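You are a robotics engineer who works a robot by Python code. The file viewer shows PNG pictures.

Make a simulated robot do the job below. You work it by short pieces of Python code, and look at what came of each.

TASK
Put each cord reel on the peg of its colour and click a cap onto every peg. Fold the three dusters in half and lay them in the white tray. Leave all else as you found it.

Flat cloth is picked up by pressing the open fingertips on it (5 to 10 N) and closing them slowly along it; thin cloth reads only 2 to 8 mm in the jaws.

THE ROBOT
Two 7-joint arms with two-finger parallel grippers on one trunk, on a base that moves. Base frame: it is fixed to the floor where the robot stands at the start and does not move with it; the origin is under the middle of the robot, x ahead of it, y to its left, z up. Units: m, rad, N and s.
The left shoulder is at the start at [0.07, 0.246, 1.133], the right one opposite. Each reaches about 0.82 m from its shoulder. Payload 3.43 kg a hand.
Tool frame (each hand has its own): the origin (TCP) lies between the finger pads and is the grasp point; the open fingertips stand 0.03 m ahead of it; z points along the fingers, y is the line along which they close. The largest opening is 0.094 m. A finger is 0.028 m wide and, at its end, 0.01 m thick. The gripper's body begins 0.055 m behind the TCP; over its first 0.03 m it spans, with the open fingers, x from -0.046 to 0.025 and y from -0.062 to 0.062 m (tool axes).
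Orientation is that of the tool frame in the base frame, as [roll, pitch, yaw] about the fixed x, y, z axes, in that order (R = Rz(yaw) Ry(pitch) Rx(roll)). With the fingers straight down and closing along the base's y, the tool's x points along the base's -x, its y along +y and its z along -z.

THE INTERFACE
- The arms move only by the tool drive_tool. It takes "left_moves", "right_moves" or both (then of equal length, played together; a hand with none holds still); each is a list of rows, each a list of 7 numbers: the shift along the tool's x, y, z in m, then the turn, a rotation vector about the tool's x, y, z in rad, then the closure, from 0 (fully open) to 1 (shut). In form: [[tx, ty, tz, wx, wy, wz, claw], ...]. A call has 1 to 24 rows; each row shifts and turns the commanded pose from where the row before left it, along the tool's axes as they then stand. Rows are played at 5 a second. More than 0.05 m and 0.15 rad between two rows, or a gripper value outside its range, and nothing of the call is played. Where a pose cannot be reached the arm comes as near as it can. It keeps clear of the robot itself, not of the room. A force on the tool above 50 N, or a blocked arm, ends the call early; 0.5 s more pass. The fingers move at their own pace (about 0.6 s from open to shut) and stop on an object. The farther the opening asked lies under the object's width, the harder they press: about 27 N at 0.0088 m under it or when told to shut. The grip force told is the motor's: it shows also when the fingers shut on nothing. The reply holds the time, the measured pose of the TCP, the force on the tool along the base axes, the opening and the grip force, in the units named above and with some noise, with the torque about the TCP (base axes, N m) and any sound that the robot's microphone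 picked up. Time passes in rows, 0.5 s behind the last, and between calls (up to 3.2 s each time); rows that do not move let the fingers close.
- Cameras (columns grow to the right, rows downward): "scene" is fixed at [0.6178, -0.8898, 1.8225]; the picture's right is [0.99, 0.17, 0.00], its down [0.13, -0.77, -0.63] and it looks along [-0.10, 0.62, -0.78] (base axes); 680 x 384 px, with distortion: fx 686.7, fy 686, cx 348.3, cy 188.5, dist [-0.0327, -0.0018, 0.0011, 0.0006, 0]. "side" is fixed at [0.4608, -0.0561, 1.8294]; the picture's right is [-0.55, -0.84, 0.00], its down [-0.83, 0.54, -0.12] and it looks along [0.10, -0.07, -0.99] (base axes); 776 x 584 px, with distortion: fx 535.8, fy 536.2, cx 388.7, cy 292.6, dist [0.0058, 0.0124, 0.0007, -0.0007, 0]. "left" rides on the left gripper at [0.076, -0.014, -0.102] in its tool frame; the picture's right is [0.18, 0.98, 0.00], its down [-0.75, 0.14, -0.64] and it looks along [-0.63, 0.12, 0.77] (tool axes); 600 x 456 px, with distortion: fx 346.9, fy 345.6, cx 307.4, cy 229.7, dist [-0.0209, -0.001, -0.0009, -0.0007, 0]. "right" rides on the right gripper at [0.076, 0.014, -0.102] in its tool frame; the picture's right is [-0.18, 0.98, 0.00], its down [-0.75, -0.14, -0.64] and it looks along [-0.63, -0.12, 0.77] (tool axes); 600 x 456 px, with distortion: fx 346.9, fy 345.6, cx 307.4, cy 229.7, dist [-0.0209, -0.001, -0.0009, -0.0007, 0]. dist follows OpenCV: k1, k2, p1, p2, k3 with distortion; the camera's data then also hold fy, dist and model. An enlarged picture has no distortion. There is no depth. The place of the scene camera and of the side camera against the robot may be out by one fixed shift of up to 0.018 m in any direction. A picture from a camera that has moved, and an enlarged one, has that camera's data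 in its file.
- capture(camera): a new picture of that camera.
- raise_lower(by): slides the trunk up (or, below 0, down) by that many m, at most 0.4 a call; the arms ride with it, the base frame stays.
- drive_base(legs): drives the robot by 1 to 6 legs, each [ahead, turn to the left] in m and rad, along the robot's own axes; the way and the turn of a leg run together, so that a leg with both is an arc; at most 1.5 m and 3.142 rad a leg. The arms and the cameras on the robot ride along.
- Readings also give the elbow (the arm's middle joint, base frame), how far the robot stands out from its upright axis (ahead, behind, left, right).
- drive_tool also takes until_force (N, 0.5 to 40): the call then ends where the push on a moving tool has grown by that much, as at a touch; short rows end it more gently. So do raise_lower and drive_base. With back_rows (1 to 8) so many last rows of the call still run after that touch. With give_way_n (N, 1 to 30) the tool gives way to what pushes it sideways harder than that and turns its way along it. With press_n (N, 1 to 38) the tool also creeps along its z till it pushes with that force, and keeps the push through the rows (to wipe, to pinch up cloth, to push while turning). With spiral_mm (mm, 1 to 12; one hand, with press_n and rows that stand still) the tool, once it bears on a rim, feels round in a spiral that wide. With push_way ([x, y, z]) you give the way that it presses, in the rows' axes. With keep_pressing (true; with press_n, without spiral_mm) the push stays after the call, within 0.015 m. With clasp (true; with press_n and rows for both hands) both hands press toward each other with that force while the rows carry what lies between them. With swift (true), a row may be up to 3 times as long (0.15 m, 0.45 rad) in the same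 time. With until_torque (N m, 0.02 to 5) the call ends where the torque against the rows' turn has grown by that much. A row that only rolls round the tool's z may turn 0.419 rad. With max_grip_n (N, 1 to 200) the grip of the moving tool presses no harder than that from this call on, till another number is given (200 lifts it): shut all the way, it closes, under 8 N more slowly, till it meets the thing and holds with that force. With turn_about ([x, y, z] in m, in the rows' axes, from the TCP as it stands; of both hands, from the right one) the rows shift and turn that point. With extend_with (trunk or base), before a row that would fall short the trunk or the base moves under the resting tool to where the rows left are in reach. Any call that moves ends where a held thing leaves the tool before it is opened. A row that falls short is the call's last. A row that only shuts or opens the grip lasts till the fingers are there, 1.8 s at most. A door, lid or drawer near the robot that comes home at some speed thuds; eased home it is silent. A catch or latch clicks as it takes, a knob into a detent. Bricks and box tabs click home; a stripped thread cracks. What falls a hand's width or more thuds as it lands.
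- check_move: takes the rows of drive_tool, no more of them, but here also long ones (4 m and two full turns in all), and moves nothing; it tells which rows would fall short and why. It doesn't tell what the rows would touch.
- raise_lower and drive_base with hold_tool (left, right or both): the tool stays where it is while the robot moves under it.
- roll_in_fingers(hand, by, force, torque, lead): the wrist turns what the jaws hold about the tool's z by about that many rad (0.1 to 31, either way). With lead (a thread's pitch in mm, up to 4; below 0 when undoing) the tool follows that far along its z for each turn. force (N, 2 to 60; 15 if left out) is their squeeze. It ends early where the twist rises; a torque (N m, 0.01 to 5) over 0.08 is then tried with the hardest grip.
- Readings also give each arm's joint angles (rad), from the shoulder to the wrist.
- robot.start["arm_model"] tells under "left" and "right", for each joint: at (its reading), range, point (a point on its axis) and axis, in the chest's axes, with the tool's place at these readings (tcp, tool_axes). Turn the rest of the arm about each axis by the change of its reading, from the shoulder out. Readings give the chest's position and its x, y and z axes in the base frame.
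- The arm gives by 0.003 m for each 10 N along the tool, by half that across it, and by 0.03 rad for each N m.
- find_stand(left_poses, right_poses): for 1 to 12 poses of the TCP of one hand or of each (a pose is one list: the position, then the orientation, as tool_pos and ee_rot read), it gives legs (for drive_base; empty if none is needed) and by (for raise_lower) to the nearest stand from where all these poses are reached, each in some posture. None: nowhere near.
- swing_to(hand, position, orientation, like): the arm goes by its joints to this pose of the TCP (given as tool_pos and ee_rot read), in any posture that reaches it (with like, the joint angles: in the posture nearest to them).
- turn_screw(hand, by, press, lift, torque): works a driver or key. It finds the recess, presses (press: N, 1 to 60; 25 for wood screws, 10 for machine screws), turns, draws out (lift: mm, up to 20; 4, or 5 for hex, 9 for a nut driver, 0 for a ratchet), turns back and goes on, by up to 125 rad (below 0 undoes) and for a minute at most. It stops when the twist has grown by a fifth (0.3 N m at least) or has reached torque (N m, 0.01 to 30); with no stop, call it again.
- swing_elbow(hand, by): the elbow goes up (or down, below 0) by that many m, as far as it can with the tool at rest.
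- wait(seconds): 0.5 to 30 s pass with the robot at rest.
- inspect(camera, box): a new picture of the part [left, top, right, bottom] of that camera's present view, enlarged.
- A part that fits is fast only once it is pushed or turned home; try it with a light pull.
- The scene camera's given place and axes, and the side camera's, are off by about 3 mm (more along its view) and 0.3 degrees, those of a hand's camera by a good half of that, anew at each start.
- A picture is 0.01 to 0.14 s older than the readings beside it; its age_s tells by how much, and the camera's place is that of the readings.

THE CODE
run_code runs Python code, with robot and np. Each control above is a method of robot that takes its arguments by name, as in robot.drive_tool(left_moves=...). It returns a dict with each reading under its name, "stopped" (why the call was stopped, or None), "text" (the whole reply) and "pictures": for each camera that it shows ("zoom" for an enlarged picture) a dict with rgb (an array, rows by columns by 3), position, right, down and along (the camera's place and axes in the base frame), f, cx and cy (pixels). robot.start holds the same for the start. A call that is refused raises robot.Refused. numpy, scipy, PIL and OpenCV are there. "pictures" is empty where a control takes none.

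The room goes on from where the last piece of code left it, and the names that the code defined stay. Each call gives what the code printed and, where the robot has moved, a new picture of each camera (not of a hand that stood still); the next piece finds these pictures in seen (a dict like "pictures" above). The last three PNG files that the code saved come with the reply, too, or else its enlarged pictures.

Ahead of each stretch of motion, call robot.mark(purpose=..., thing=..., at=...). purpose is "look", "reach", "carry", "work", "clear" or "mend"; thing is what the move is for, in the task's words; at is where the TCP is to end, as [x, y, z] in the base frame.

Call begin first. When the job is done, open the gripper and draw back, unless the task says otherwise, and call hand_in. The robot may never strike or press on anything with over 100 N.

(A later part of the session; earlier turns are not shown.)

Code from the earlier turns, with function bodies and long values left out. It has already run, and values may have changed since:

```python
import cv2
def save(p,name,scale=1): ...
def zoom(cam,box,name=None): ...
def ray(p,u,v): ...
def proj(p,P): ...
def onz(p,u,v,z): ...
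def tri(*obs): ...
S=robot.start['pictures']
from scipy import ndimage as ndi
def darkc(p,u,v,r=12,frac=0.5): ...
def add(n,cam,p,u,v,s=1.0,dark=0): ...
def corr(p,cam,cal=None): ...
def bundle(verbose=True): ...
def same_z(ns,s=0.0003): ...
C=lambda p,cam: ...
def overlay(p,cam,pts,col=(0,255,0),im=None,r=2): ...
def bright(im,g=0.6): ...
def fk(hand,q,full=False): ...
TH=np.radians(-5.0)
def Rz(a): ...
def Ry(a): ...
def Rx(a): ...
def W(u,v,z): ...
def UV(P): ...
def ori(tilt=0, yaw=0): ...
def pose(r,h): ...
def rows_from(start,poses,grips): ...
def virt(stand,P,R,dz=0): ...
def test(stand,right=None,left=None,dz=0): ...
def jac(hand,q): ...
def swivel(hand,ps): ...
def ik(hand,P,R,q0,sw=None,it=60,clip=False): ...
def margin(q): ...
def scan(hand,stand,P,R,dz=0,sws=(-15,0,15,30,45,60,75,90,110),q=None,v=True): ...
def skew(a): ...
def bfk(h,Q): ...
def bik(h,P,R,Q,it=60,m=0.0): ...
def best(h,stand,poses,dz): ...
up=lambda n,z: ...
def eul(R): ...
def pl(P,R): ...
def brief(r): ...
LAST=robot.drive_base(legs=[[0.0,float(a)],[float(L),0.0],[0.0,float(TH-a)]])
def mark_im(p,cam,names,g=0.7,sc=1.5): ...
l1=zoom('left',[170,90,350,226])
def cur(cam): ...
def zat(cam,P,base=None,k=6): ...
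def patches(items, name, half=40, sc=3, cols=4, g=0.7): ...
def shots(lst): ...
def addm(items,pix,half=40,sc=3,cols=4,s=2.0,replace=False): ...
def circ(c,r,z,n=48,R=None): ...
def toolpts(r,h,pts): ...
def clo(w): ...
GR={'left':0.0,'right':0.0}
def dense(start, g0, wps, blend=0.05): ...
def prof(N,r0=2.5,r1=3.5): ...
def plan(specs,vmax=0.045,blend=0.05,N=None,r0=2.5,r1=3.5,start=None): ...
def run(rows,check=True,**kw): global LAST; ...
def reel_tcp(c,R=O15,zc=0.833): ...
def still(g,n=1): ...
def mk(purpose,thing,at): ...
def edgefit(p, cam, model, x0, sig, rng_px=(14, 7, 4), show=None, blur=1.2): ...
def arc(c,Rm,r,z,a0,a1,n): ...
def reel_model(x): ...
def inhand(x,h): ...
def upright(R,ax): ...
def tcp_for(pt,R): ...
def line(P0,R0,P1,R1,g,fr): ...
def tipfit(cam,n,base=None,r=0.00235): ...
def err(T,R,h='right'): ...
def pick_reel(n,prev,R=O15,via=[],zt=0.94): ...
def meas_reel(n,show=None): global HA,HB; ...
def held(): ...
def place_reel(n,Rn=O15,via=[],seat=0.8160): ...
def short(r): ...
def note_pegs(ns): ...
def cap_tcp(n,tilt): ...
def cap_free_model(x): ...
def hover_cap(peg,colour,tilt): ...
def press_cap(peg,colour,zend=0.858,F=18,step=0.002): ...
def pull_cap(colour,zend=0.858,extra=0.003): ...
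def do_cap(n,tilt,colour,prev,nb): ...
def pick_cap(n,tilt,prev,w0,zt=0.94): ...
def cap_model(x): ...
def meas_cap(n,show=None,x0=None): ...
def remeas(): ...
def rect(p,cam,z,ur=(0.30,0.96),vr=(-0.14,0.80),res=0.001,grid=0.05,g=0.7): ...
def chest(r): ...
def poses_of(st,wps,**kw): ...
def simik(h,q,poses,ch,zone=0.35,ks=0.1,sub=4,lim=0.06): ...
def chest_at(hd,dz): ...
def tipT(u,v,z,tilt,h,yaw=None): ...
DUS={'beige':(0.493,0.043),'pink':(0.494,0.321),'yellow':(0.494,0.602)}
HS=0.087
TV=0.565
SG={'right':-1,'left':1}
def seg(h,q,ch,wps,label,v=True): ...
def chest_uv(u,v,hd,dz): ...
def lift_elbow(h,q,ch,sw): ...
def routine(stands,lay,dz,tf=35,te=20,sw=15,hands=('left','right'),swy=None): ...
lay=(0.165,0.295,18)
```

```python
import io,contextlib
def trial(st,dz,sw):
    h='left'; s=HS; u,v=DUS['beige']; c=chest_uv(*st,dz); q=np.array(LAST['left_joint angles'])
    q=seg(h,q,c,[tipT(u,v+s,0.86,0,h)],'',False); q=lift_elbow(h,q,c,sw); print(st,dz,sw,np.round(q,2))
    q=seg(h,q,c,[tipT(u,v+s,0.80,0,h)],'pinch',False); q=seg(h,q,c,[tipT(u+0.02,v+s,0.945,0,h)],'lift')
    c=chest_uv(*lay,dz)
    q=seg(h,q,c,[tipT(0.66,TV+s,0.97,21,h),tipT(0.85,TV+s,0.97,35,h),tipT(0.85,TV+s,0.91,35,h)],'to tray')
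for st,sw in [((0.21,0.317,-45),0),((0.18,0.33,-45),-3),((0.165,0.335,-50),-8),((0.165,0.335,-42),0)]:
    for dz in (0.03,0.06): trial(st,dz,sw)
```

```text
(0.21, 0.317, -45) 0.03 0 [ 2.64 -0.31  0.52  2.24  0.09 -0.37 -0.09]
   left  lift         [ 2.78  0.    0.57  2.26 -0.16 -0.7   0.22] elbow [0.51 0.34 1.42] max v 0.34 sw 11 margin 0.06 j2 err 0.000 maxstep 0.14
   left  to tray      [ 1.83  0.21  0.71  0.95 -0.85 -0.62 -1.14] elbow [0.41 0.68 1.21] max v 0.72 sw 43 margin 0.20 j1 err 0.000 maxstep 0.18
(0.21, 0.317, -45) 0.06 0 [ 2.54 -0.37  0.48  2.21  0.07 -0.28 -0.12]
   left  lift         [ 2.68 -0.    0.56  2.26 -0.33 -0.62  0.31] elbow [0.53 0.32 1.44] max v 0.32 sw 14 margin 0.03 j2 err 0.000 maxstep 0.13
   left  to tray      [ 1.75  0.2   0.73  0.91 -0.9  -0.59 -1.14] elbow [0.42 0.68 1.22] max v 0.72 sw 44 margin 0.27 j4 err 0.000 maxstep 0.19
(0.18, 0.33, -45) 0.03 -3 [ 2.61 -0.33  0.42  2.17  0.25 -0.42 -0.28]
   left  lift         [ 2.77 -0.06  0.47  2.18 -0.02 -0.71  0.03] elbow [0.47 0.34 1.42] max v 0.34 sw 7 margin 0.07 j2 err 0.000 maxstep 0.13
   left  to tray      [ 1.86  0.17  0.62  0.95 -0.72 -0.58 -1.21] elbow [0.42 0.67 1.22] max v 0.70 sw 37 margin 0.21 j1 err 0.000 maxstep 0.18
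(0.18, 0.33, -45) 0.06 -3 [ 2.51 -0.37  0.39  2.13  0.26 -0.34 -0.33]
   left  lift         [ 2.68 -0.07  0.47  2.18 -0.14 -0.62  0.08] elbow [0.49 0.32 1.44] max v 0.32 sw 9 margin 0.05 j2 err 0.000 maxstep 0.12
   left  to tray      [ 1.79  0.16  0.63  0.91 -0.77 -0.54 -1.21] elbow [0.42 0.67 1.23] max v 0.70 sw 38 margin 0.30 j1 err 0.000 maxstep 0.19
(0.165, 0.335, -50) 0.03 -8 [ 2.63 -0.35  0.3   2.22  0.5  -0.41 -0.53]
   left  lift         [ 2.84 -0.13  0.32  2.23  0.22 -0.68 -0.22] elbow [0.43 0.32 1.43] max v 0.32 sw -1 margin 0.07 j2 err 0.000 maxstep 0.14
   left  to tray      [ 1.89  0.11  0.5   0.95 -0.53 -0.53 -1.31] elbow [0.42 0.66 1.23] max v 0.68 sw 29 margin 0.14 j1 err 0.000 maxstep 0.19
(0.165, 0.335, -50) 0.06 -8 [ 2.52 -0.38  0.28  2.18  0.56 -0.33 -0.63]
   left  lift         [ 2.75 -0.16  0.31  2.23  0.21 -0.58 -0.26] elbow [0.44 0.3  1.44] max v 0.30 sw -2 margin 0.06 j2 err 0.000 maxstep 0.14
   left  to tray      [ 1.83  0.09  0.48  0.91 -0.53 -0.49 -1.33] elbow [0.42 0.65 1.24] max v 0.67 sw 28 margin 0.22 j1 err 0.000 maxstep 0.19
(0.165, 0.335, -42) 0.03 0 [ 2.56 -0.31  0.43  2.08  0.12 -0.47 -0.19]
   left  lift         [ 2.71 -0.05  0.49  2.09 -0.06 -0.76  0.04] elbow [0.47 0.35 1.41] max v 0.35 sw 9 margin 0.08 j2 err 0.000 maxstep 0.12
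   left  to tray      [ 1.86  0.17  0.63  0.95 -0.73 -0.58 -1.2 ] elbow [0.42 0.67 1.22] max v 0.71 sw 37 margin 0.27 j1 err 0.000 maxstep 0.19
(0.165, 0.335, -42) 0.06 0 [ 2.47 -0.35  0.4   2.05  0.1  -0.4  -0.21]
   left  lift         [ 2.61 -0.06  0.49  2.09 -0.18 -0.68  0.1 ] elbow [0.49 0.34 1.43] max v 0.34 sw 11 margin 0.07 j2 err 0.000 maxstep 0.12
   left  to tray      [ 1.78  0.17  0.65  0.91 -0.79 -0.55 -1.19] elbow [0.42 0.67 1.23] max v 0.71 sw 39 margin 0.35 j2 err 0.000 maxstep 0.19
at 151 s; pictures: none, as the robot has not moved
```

```python
SHOW=['right','left']
# the right hand's pose over the beige pinch, as it must stand before the base turns
c1=chest_uv(0.165,0.336,-45,0); c0=chest(LAST)
Pg,Rg=tipT(0.493,0.043-HS,0.925,0,'right')
Pr=c0[0]+c0[1]@c1[1].T@(Pg-c1[0]); Rr=Rz(TH)@c1[1].T@Rg; print(UV(Pr))
P,R=pose(LAST,'right')
wps=[(np.r_[P[:2],0.965],R,clo(0.04),0.03),(Pr,Rr,clo(0.064))]
g=GR['right']; GR['right']=clo(0.034)
rows,tr=plan({'right':wps},start={'right':(P+[0,0,0.002],R)}); GR['right']=g
print(len(rows['right_moves']),robot.check_move(**rows)['text'])
o=simik('right',LAST['right_joint angles'],tr['right'],c0); print(np.round(o[-1][0],2),o[-1][1:],[np.round(UV(p[0]),3) for p in tr['right']])
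```

```text
[0.7105 0.2793 0.9538]
22 every row is in reach
[ 2.43 -0.1   0.52  1.6  -0.06 -1.05 -1.4 ] (array([0.4874, 0.1125, 1.3312]), np.float64(15.099611582019055), array([0.7106, 0.2793, 1.1438])) [array([ 0.754, -0.033,  0.914]), array([ 0.754, -0.032,  0.946]), array([ 0.751, -0.011,  0.964]), array([ 0.75 , -0.005,  0.964]), array([0.748, 0.009, 0.964]), array([0.746, 0.026, 0.963]), array([0.743, 0.044, 0.962]), array([0.741, 0.062, 0.962]), array([0.739, 0.079, 0.961]), array([0.736, 0.097, 0.96 ]), array([0.734, 0.114, 0.96 ]), array([0.731, 0.132, 0.959]), array([0.729, 0.15 , 0.958]), array([0.726, 0.167, 0.958]), array([0.724, 0.185, 0.957]), array([0.721, 0.202, 0.957]), array([0.719, 0.22 , 0.956]), array([0.716, 0.238, 0.955]), array([0.714, 0.255, 0.955]), array([0.712, 0.268, 0.954]), array([0.711, 0.276, 0.954]), array([0.711, 0.279, 0.954])]
at 151 s; pictures: scene, side
```

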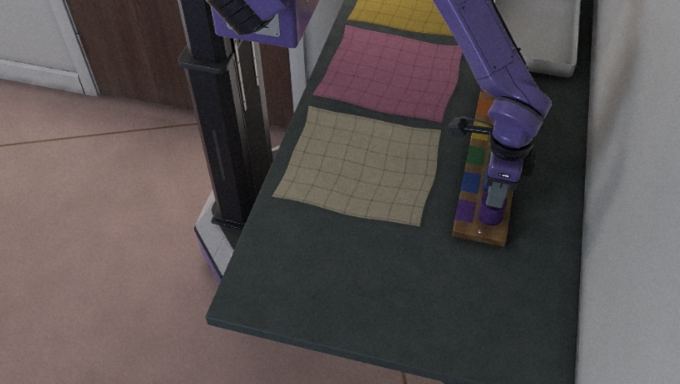

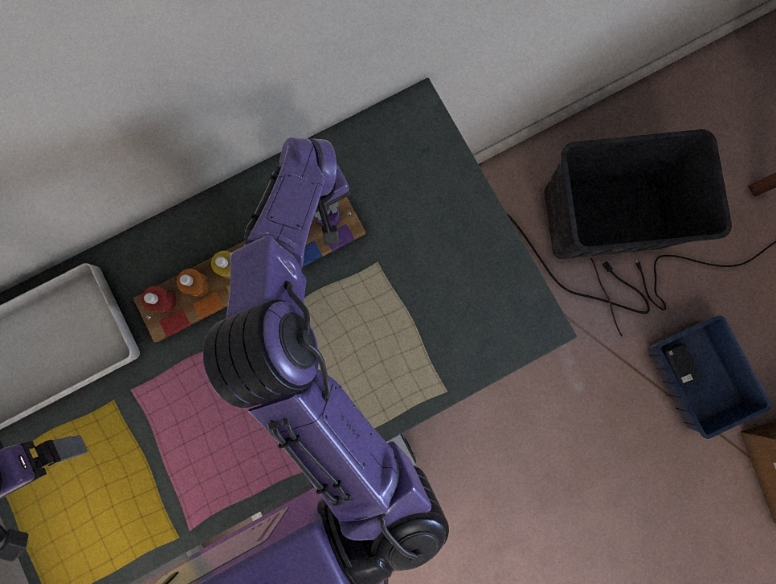

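```python
P,R=pose(LAST,'right')
mk('clear','cap on the purple peg',np.r_[P[:2],0.95])
run({'right_moves':still(clo(0.04))},check=False)
rows,tr=plan({'right':[(np.r_[P[:2],0.95],R,clo(0.05))]},vmax=0.03,r0=1.5,r1=2)
run(rows)
mk('reach','beige duster',tipT(0.493,0.043,0.80,0,'right')[0])
LAST=robot.drive_base(legs=[[-0.05,-0.785]]); short(LAST)
c=chest(LAST); print(UV(c[0]),np.degrees(np.arctan2(c[1][1,0],c[1][0,0])-TH))
LAST=robot.raise_lower(by=0.05); short(LAST)
```

```text
t=151.7 stopped=None
 right uvz [ 0.7545 -0.0333  0.9008] F [-0.3  0.6 -0.6] T [-0.08 -0.05  0.  ] w 0.0396 gf 0.0 elbow [0.521 0.101 1.291] q [ 2.25 -0.15 -0.44  1.55  0.85 -1.   -0.32]
 left uvz [0.56   0.4998 1.0501] F [0.  0.6 0.1] T [-0.07  0.   -0.01] w 0.0940 gf 0.1 elbow [0.356 0.746 1.345] q [ 2.9   0.74  0.58  2.32 -0.41 -1.41  1.35] 
  left_mean force: [-0.01, 0.5, 0.02] 
  right_mean force: [-0.17, 0.6, -1.89]
t=152.8 stopped=None
 right uvz [ 0.754  -0.0333  0.9496] F [ 0.2  0.6 -1.3] T [-0.07  0.03 -0.01] w 0.0488 gf 0.1 elbow [0.504 0.107 1.314] q [ 2.34 -0.18 -0.46  1.56  0.86 -1.12 -0.27]
 left uvz [0.5599 0.4997 1.05  ] F [0.1 1.2 0. ] T [-0.16 -0.   -0.02] w 0.0940 gf 0.2 elbow [0.356 0.746 1.345] q [ 2.9   0.74  0.58  2.32 -0.41 -1.41  1.35]
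t=155.6 stopped=None
 right uvz [ 0.3212 -0.2936  0.95  ] F [ 0.2 -0.1 -0.3] T [ 0.02  0.01 -0.01] w 0.0488 gf 0.0 elbow [ 0.235 -0.02   1.314] q [ 2.34 -0.18 -0.46  1.56  0.86 -1.12 -0.26]
 left uvz [0.5446 0.227  1.0501] F [-0.3  0.6  0.4] T [-0.08 -0.03  0.  ] w 0.0940 gf 0.0 elbow [0.566 0.545 1.345] q [ 2.9   0.74  0.58  2.32 -0.41 -1.41  1.35]
[0.164  0.3337 1.1321] -43.32411205116972
t=156.9 stopped=None
 right uvz [ 0.3221 -0.2938  0.9992] F [ 0.7  0.3 -0.8] T [-0.04  0.08 -0.03] w 0.0488 gf 0.0 elbow [ 0.235 -0.02   1.363] q [ 2.34 -0.18 -0.46  1.56  0.86 -1.12 -0.26]
 left uvz [0.5455 0.2269 1.0994] F [ 0.3  0.4 -0.2] T [-0.07  0.03 -0.03] w 0.0940 gf 0.0 elbow [0.566 0.545 1.395] q [ 2.91  0.74  0.58  2.32 -0.41 -1.41  1.35]
at 157 s; pictures: scene, right, left, side
```

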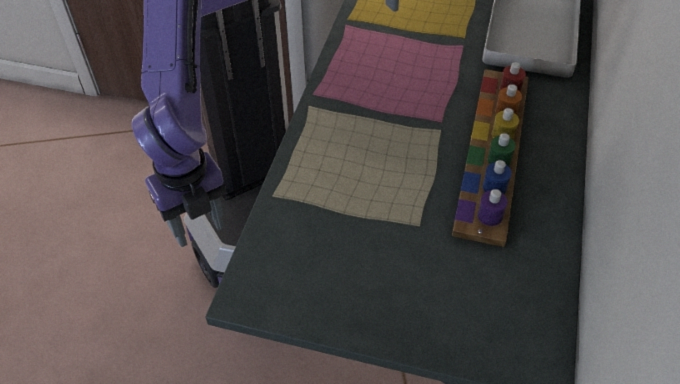

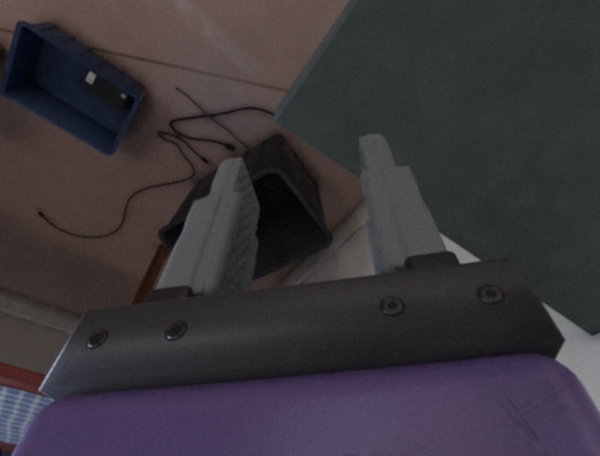

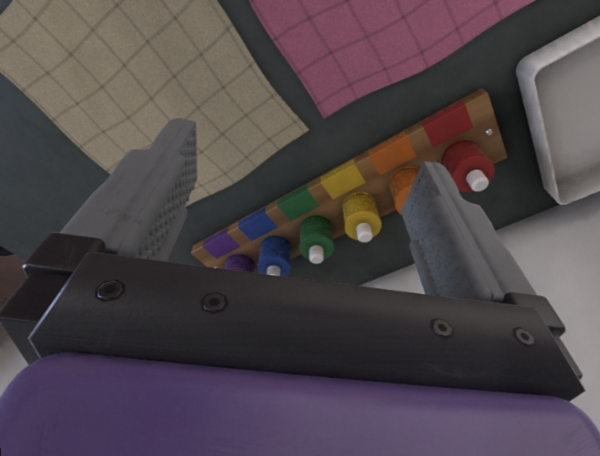

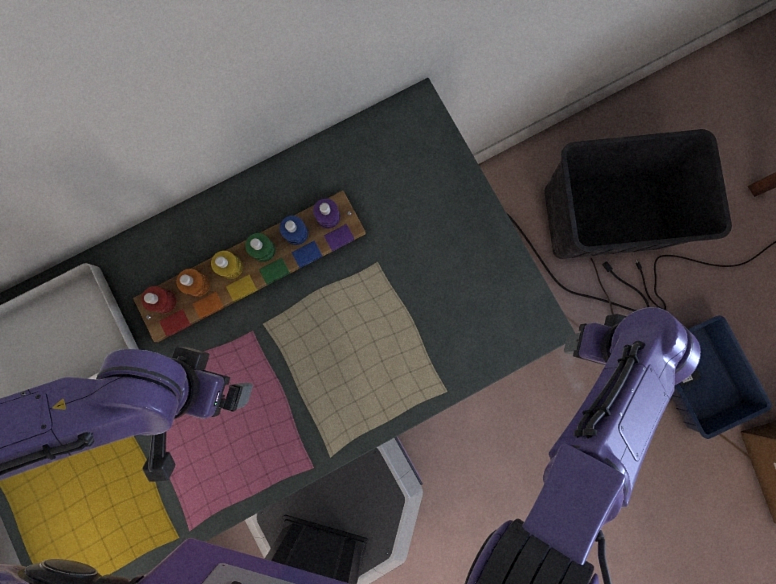

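```python
def outline(cam,box,uc,vc,z=0.801,name=None):
    p=zoom(cam,box); ur=(uc-0.165,uc+0.165); vr=(vc-0.135,vc+0.135)
    im=rect(p,cam,z,ur,vr,res=0.0005,grid=0,g=1).astype(float); 
    ref=np.median(im[280:380,220:320].reshape(-1,3),0); tb=np.array([np.median(im[2:12,200:340,k]) for k in range(3)])
    d=((im-tb)@(ref-tb))/((ref-tb)@(ref-tb)); m=ndi.binary_fill_holes(cv2.GaussianBlur(d,(0,0),1.5)>0.45)
    l,n=ndi.label(ndi.binary_opening(m,iterations=3)); m=l==l[330,270]
    for dv in (-0.11,-HS,-0.04,0,0.04,HS,0.11):
        col=np.nonzero(m[:,int((0.135-dv)/0.0005)])[0]; f,nr=ur[1]-col.min()*0.0005,ur[1]-col.max()*0.0005
        print('  v %.3f near %.4f far %.4f mid %.4f len %.3f'%(vc+dv,nr,f,(f+nr)/2,f-nr))
    row=np.nonzero(m[330])[0]; print('  mid row: v',vr[1]-row.max()*0.0005,vr[1]-row.min()*0.0005)
outline('side',[240,250,470,470],0.493,0.043)
outline('scene',[250,95,470,235],0.493,0.043)
c=chest(LAST); q=np.array(LAST['left_joint angles'])
q=seg('left',q,c,[tipT(0.493,0.043+HS,0.87,0,'left')],'',True)
for sw in (-2,3,8): 
    q2=lift_elbow('left',q,c,sw); print(sw,np.round(q2,2)); seg('left',q2,c,[tipT(0.493,0.043+HS,0.80,0,'left')],'down')
```

```text
v -0.067 near 0.3525 far 0.6335 mid 0.4930 len 0.281
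  v -0.044 near 0.3555 far 0.6325 mid 0.4940 len 0.277
  v 0.003 near 0.3575 far 0.6360 mid 0.4968 len 0.278
  v 0.043 near 0.3565 far 0.6400 mid 0.4983 len 0.283
  v 0.083 near 0.3575 far 0.6375 mid 0.4975 len 0.280
  v 0.130 near 0.3565 far 0.6325 mid 0.4945 len 0.276
  v 0.153 near 0.3525 far 0.6315 mid 0.4920 len 0.279
  mid row: v -0.08350000000000002 0.16949999999999998
  v -0.067 near 0.3520 far 0.6330 mid 0.4925 len 0.281
  v -0.044 near 0.3550 far 0.6325 mid 0.4938 len 0.278
  v 0.003 near 0.3570 far 0.6355 mid 0.4963 len 0.279
  v 0.043 near 0.3555 far 0.6395 mid 0.4975 len 0.284
  v 0.083 near 0.3565 far 0.6375 mid 0.4970 len 0.281
  v 0.130 near 0.3555 far 0.6320 mid 0.4938 len 0.276
  v 0.153 near 0.3515 far 0.6310 mid 0.4913 len 0.279
  mid row: v -0.08450000000000002 0.16899999999999998
   left               [ 2.07  0.39  0.82  2.1  -1.11 -1.05  0.93] elbow [0.63 0.36 1.3 ] max v 0.54 sw 52 margin 0.14 j1 err 0.000 maxstep 0.14
-2 [ 2.55 -0.33  0.4   2.1   0.2  -0.43 -0.28]
   left  down         [ 2.3  -0.36  0.34  2.01 -0.06 -0.27 -0.13] elbow [0.47 0.23 1.34] max v 0.26 sw 2 margin 0.04 j2 err 0.000 maxstep 0.12
3 [ 2.52 -0.26  0.42  2.1  -0.03 -0.44 -0.09]
   left  down         [ 2.29 -0.33  0.35  2.01 -0.17 -0.28 -0.04] elbow [0.47 0.24 1.34] max v 0.26 sw 4 margin 0.07 j2 err 0.000 maxstep 0.11
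8 [ 2.48 -0.19  0.45  2.1  -0.24 -0.46  0.1 ]
   left  down         [ 2.27 -0.28  0.37  2.01 -0.38 -0.3   0.15] elbow [0.49 0.24 1.34] max v 0.27 sw 7 margin 0.12 j2 err 0.000 maxstep 0.10
at 157 s; pictures: 318_zoom.png, 319_zoom.png
```

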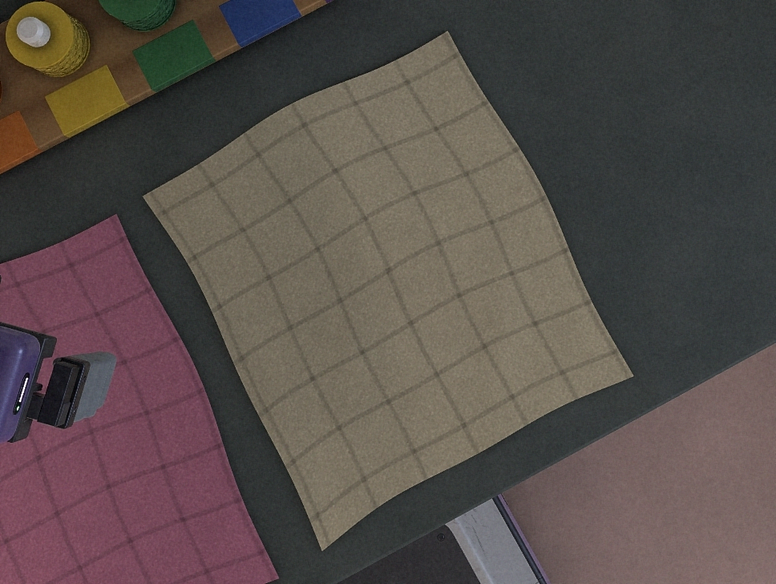

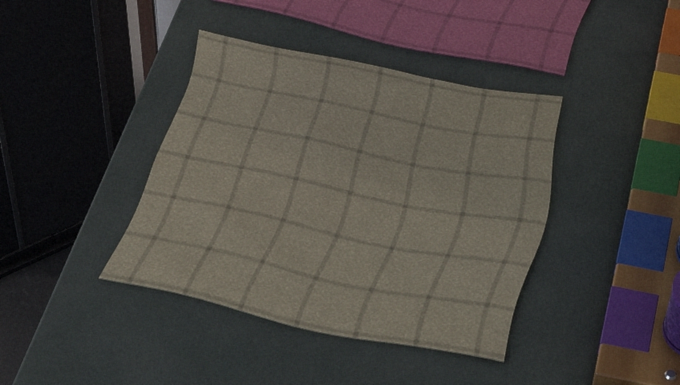

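```python
WP=0.064
UM=0.494; VC=0.043
q2=lift_elbow('left',q,c,4); P,R=tipT(UM,VC+HS,0.87,0,'left')
mk('reach','beige duster',tipT(UM,VC+HS,0.801,0,'left')[0])
LAST=robot.swing_to(hand='left',position=[float(x) for x in P],orientation=eul(R),like=[float(x) for x in q2]); short(LAST); err(P,R,'left')
sp={'right':[(*tipT(UM,VC-HS,0.875,0,'right'),clo(WP),0.04),(*tipT(UM,VC-HS,0.809,0,'right'),clo(WP))],
    'left':[(*tipT(UM,VC+HS,0.809,0,'left'),clo(WP))]}
rows,tr=plan(sp); print(len(rows['right_moves']))
run(rows)
for h in ('right','left'): err(*tipT(UM,VC+SG[h]*HS,0.809,0,h),h)
```

```text
t=159.1 stopped=None
 right uvz [ 0.3219 -0.2937  0.9999] F [ 0.5  0.4 -0.6] T [-0.04  0.06 -0.02] w 0.0488 gf 0.1 elbow [ 0.235 -0.02   1.364] q [ 2.34 -0.18 -0.46  1.56  0.86 -1.12 -0.26]
 left uvz [0.4944 0.1298 0.9   ] F [-0.8 -0.1 -0.3] T [ 0.01 -0.09  0.02] w 0.0940 gf 0.1 elbow [0.465 0.278 1.39 ] q [ 2.5  -0.24  0.42  2.09 -0.07 -0.44 -0.05]
  err mm [ 0.4 -0.2 -0. ] mrad [3.  1.6 1.5]
22
t=164.1 stopped=None
 right uvz [ 0.4939 -0.0437  0.8388] F [ 0.4  0.2 -0.6] T [-0.03  0.05  0.01] w 0.0636 gf 0.0 elbow [ 0.287 -0.013  1.292] q [ 2.08 -0.24  0.34  1.51 -0.17 -0.68 -1.49]
 left uvz [0.4945 0.1303 0.8399] F [0.1 0.3 0.4] T [-0.03  0.01  0.  ] w 0.0660 gf 0.1 elbow [0.477 0.243 1.346] q [ 2.31 -0.31  0.36  2.02 -0.18 -0.3  -0.02]
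  err mm [-0.1  0.3 -0.2] mrad [-2.   0.4  0.1]
  err mm [0.5 0.3 0.9] mrad [-2.   1.6  1.5]
at 164 s; pictures: scene, right, left, side
```

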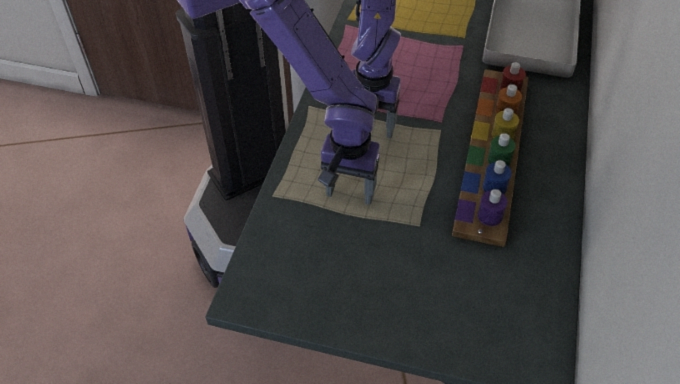

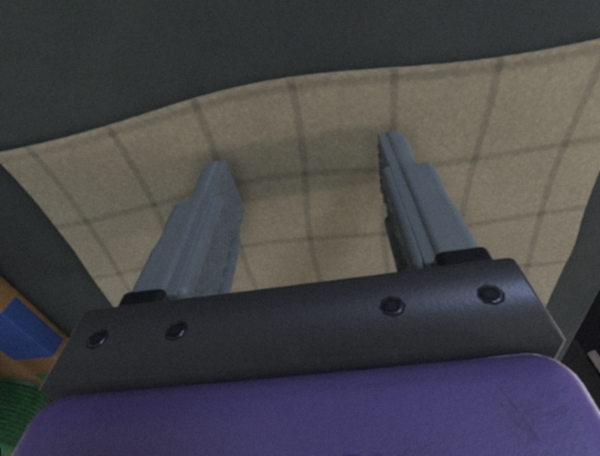

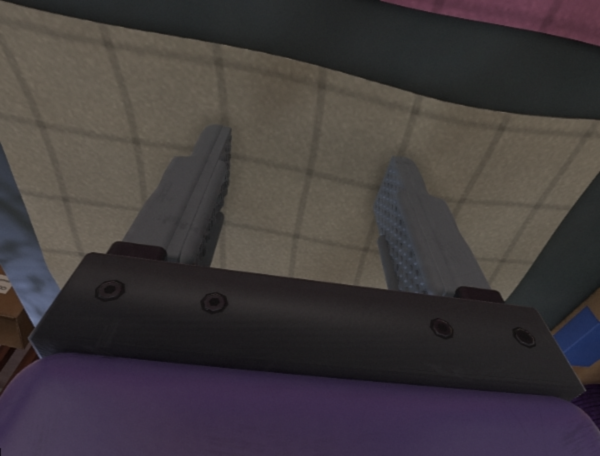

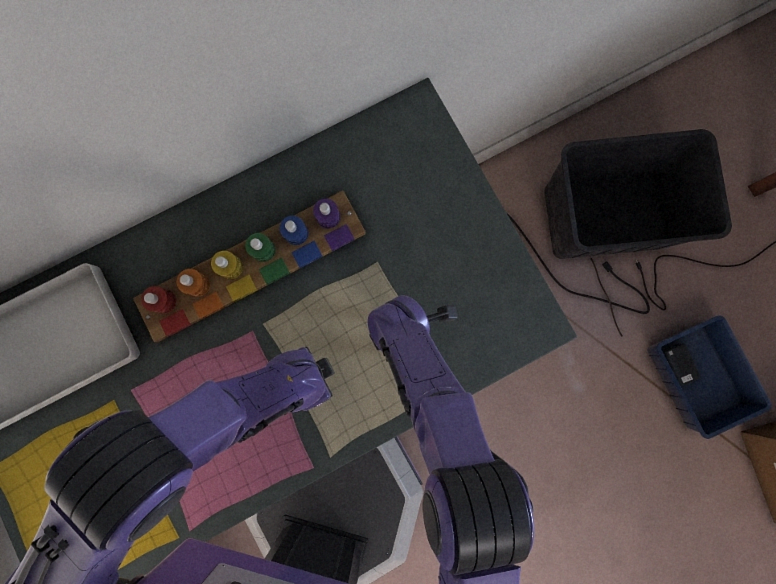

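```python
ims=[rect(cur(h),h,0.801,(0.35,0.65),(VC+SG[h]*HS-0.06,VC+SG[h]*HS+0.06),res=0.0005,grid=0) for h in ('left','right')]
for im in ims: cv2.line(im,(0,int((0.65-UM)/0.0005)),(240,int((0.65-UM)/0.0005)),(0,255,0),1)
save(np.hstack(ims),'a.png')
mk('work','beige duster',tipT(UM,VC,0.801,0,'right')[0])
g=clo(WP)
run({'right_moves':still(g,6),'left_moves':still(g,6)},check=False,press_n=7)
```

```text
t=165.8 stopped=None
 right uvz [ 0.4936 -0.0436  0.8314] F [ 0.3 -0.2  7.3] T [-0.01  0.08  0.  ] w 0.0636 gf 0.0 elbow [ 0.29  -0.013  1.286] q [ 2.05 -0.25  0.33  1.49 -0.18 -0.67 -1.49]
 left uvz [0.4936 0.1306 0.831 ] F [0.7 1.1 9.2] T [0.09 0.05 0.01] w 0.0640 gf 2.8 elbow [0.477 0.237 1.338] q [ 2.28 -0.32  0.35  2.   -0.19 -0.28 -0.02] 
  left_mean force: [0.14, 0.37, 2.26] 
  right_mean force: [0.17, 0.13, 3.49]
at 166 s; pictures: scene, right, left, side, a.png
```

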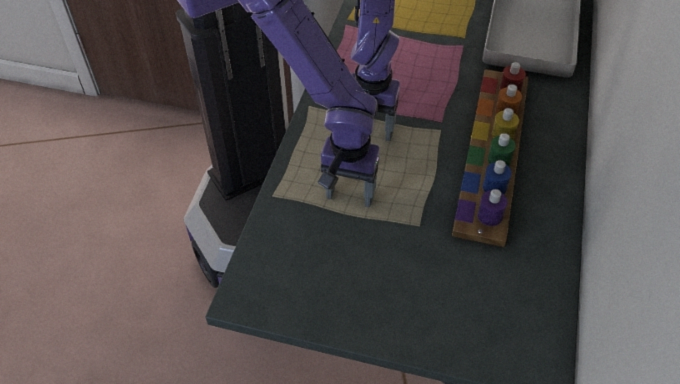

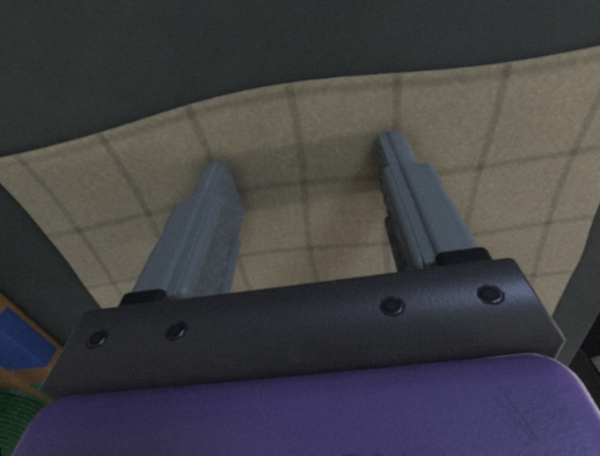

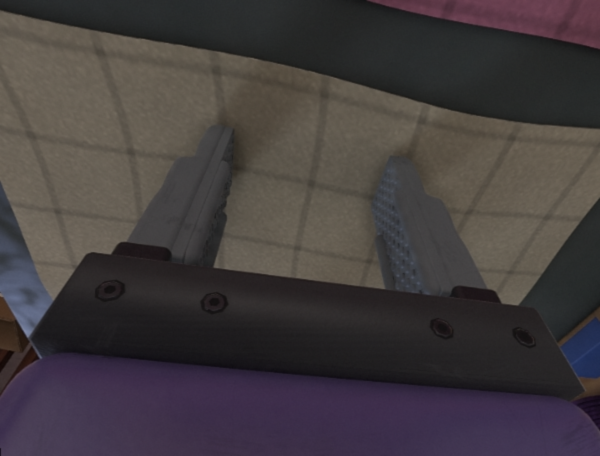

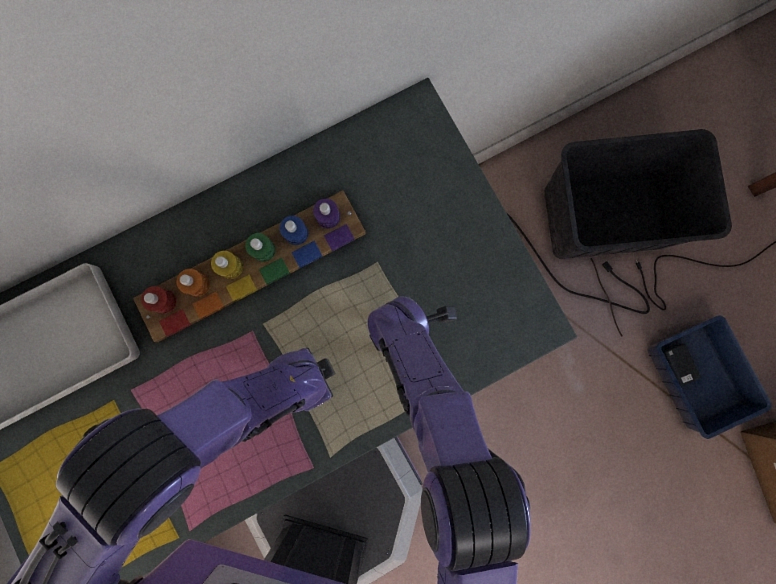

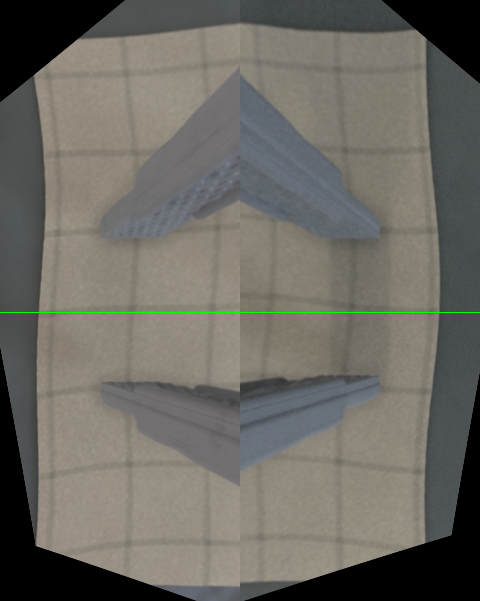

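```python
gs=[clo(w) for w in np.linspace(WP,0,12)[1:]]+[1.0,1.0]
rr=[[0,0,0,0,0,0,float(x)] for x in gs]
run({'right_moves':rr,'left_moves':rr},check=False,press_n=7)
z=zoom('scene',[260,70,480,235],'a.png')
```

```text
t=170.8 stopped=None
 right uvz [ 0.4934 -0.0435  0.8314] F [0.8 0.9 6.5] T [-0.13  0.14 -0.02] w 0.0024 gf 26.3 elbow [ 0.289 -0.014  1.286] q [ 2.05 -0.24  0.33  1.5  -0.18 -0.67 -1.49]
 left uvz [0.4936 0.1303 0.831 ] F [0.4 0.  7.7] T [-0.02 -0.02 -0.01] w 0.0024 gf 25.1 elbow [0.475 0.237 1.338] q [ 2.29 -0.33  0.35  2.01 -0.19 -0.28 -0.02] 
  left_mean force: [-0.54, -0.01, 6.86] 
  right_mean force: [-0.13, 0.38, 6.85]
at 171 s; pictures: scene, right, left, side, a.png
```

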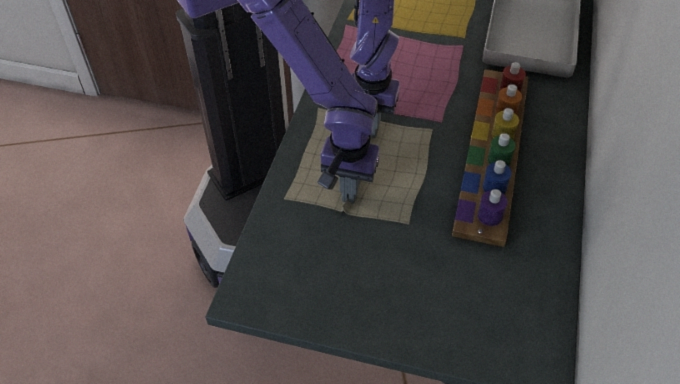

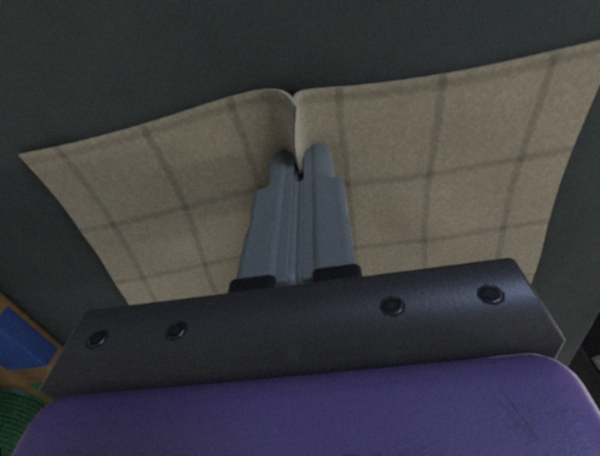

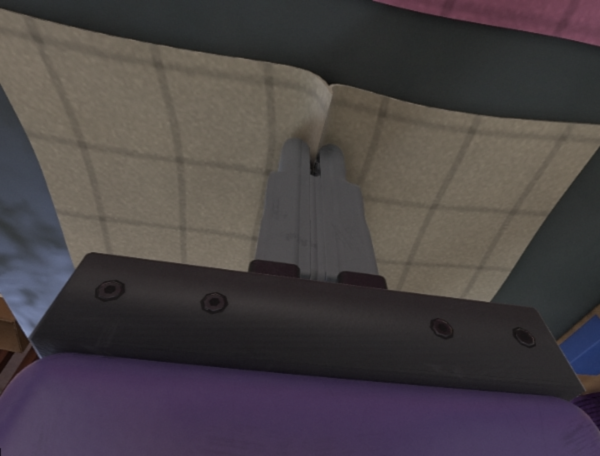

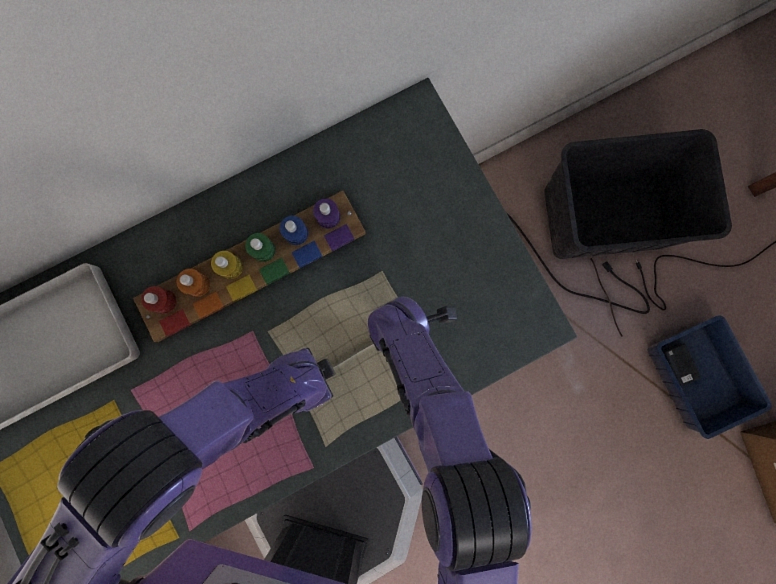

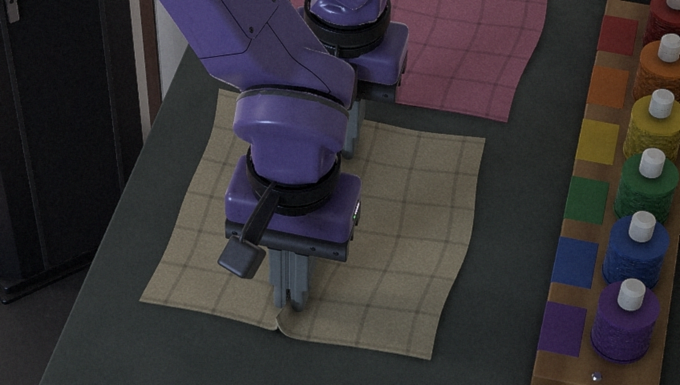

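```python
a=rect(zoom('scene',[260,95,470,235]),'scene',0.801,(0.33,0.66),(-0.11,0.19),res=0.0005,grid=0.02)
sp={h:[(*tipT(UM+0.01,VC+SG[h]*HS,0.955,0,h),1.0)] for h in ('right','left')}
rows,tr=plan(sp,vmax=0.02,r0=3,r1=3); print(len(rows['right_moves']))
mk('work','beige duster',tipT(UM+0.01,VC,0.955,0,'right')[0])
run(rows)
save(a,'a.png')
z=zoom('scene',[260,40,480,215],'b.png')
```

```text
11
t=173.7 stopped=None
 right uvz [ 0.5051 -0.0447  0.982 ] F [ 0.2  0.6 -1.2] T [ 0.04  0.02 -0.02] w 0.0024 gf 26.6 elbow [ 0.237 -0.004  1.371] q [ 2.38 -0.13  0.47  1.58 -0.04 -1.   -1.42]
 left uvz [0.5054 0.1295 0.982 ] F [ 0.  -0.2 -0.5] T [-0.11  0.01 -0.03] w 0.0024 gf 25.7 elbow [0.468 0.34  1.431] q [ 2.7  -0.07  0.48  2.13 -0.06 -0.7   0.03]
at 174 s; pictures: scene, right, left, side, a.png, b.png
```

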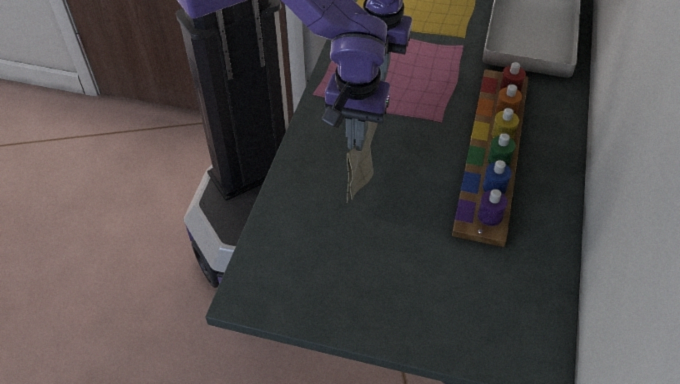

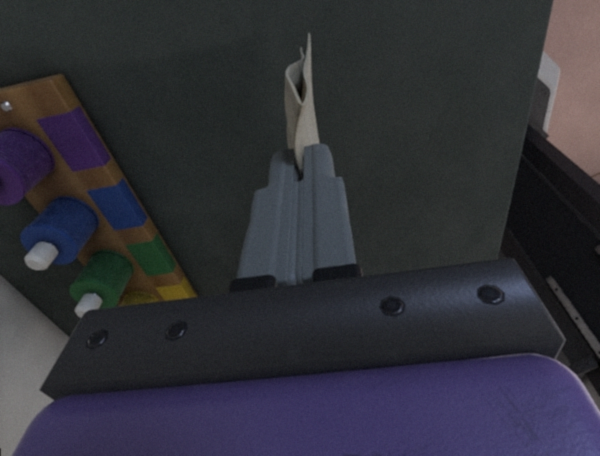

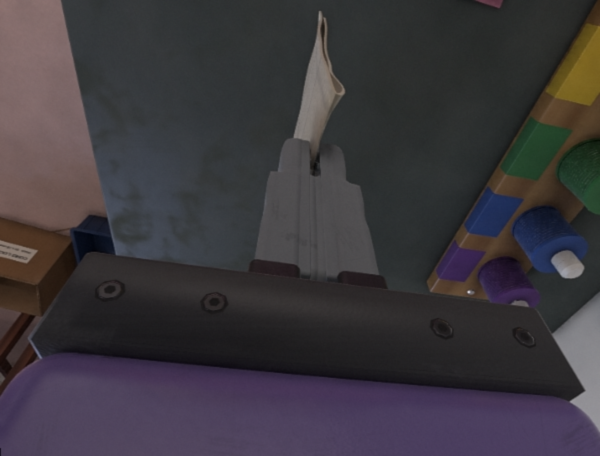

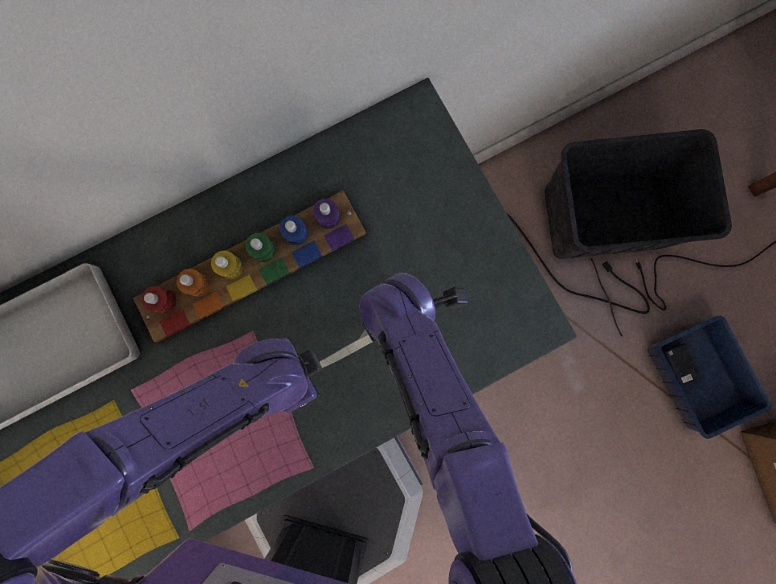

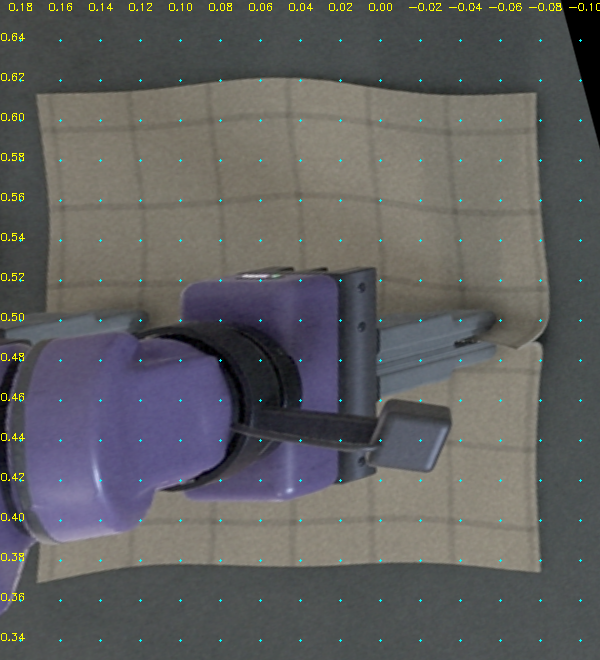

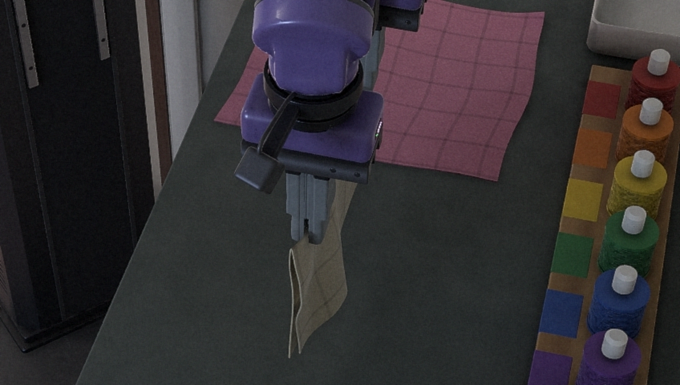

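```python
pr=cur('right'); pl_=cur('left')
for a,b in [((290,358),(309,33)),((300,353),(302,47)),((291,250),(300,103))]:
    X,e=tri((corr(z,'scene'),*a),(corr(pr,'right'),*b)); print(UV(X),e)
old=dict(S['left']); old.update({k:l1[k] for k in ('position','right','down','along')}); old=corr(old,'left')
print('far-left floor corner',UV(onz(old,540,297,0.803)),'left floor edge',UV(onz(old,599,228,0.803)),'far-right rim',UV(onz(old,331,270,0.843)),'near-right rim',UV(onz(old,372,124,0.843)),'near rim',UV(onz(old,599,166,0.843)),'left rim',UV(onz(old,599,262,0.843)))
save(bright(zoom('scene',[470,0,620,85])['rgb']),'a.png',1.3)
save(bright(zoom('side',[0,250,180,400])['rgb']),'b.png')
```

```text
[ 0.498  -0.0774  0.8268] [0.0005, 0.0005]
[ 0.5044 -0.0698  0.8262] [0.0003, 0.0003]
[ 0.5001 -0.0821  0.9674] [0.0013, 0.0013]
far-left floor corner [0.913  0.7538 0.803 ] left floor edge [0.7699 0.745  0.803 ] far-right rim [0.8712 0.4023 0.843 ] near-right rim [0.6741 0.3954 0.843 ] near rim [0.6729 0.6359 0.843 ] left rim [0.7953 0.7363 0.843 ]
at 174 s; pictures: a.png, b.png
```

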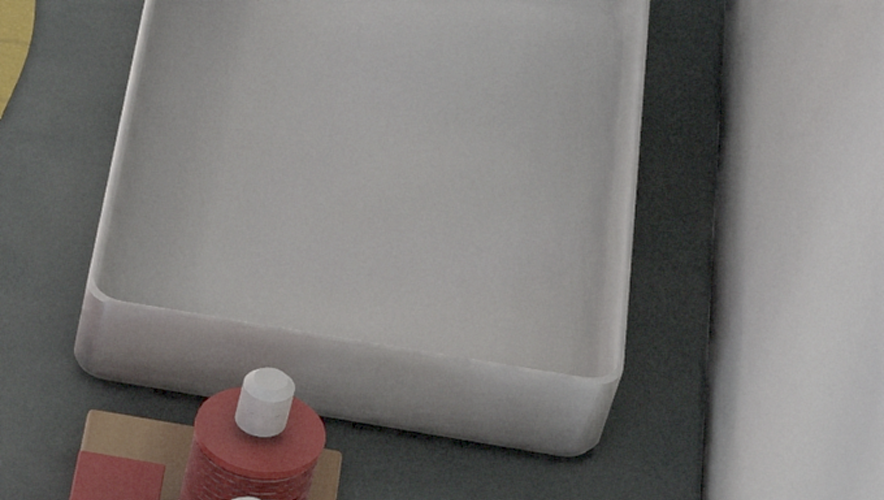

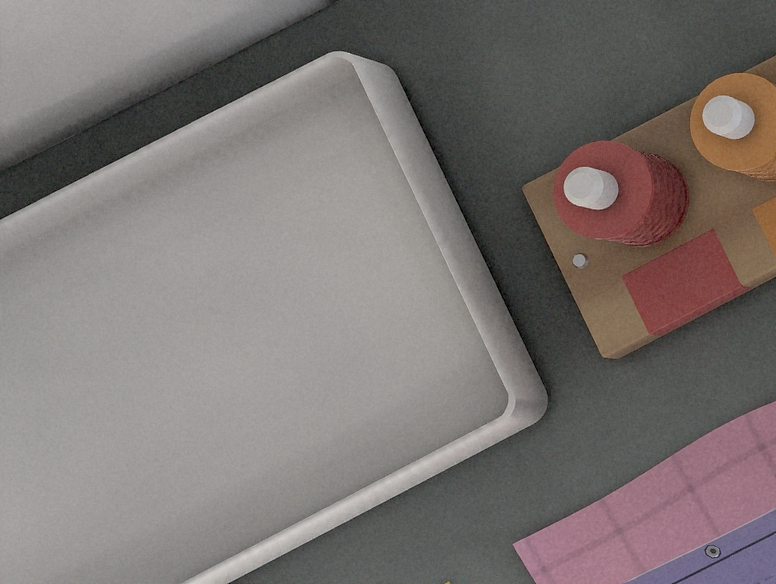

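```python
ts=corr(zoom('scene',[470,0,620,85]),'scene'); td=corr(zoom('side',[0,250,180,400]),'side')
for a,b in [((101,294),(509,411)),((608,379),(340,57))]:
    X,e=tri((ts,a[0]/1.3,a[1]/1.3),(td,*b)); print(UV(X),e)
for zz in (0.835,0.84):
    print(zz,'near rim scene',[UV(onz(ts,x/1.3,y/1.3,zz))[:2] for x,y in [(92,270),(143,3)]],'far',[UV(onz(ts,x/1.3,y/1.3,zz))[:2] for x,y in [(624,360),(649,3)]])
    print('   near side',[UV(onz(td,x,y,zz))[:2] for x,y in [(490,420),(190,578)]],'far',[UV(onz(td,x,y,zz))[:2] for x,y in [(325,54),(2,218)]],'right',[UV(onz(td,x,y,zz))[:2] for x,y in [(356,66),(508,392)]])
    print('   left cam',[UV(onz(old,x,y,zz))[:2] for x,y in [(540,297),(599,228),(599,262),(331,270),(372,124),(599,166)]])
save(bright(zoom('left',[400,0,600,152])['rgb']),'a.png')
```

```text
[0.6884 0.4097 0.8353] [0.0011, 0.0011]
[0.8795 0.4099 0.8358] [0.0005, 0.0005]
0.835 near rim scene [array([0.6842, 0.424 ]), array([0.6825, 0.5995])] far [array([0.8844, 0.423 ]), array([0.8838, 0.6533])]
   near side [array([0.6877, 0.419 ]), array([0.6868, 0.5736])] far [array([0.8851, 0.4163]), array([0.8848, 0.585 ])] right [array([0.8727, 0.4055]), array([0.6957, 0.406 ])]
   left cam [array([0.8802, 0.7132]), array([0.7502, 0.7051]), array([0.8015, 0.7473]), array([0.8794, 0.4047]), array([0.6771, 0.3975]), array([0.6759, 0.6443])]
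0.84 near rim scene [array([0.6842, 0.4177]), array([0.6825, 0.5923])] far [array([0.8834, 0.4167]), array([0.8828, 0.6457])]
   near side [array([0.6866, 0.4169]), array([0.6857, 0.5707])] far [array([0.8829, 0.4141]), array([0.8827, 0.5821])] right [array([0.8706, 0.4034]), array([0.6945, 0.404 ])]
   left cam [array([0.8751, 0.7069]), array([0.7472, 0.6989]), array([0.7976, 0.7404]), array([0.8743, 0.4032]), array([0.6752, 0.3962]), array([0.674 , 0.6391])]
at 174 s; pictures: a.png
```

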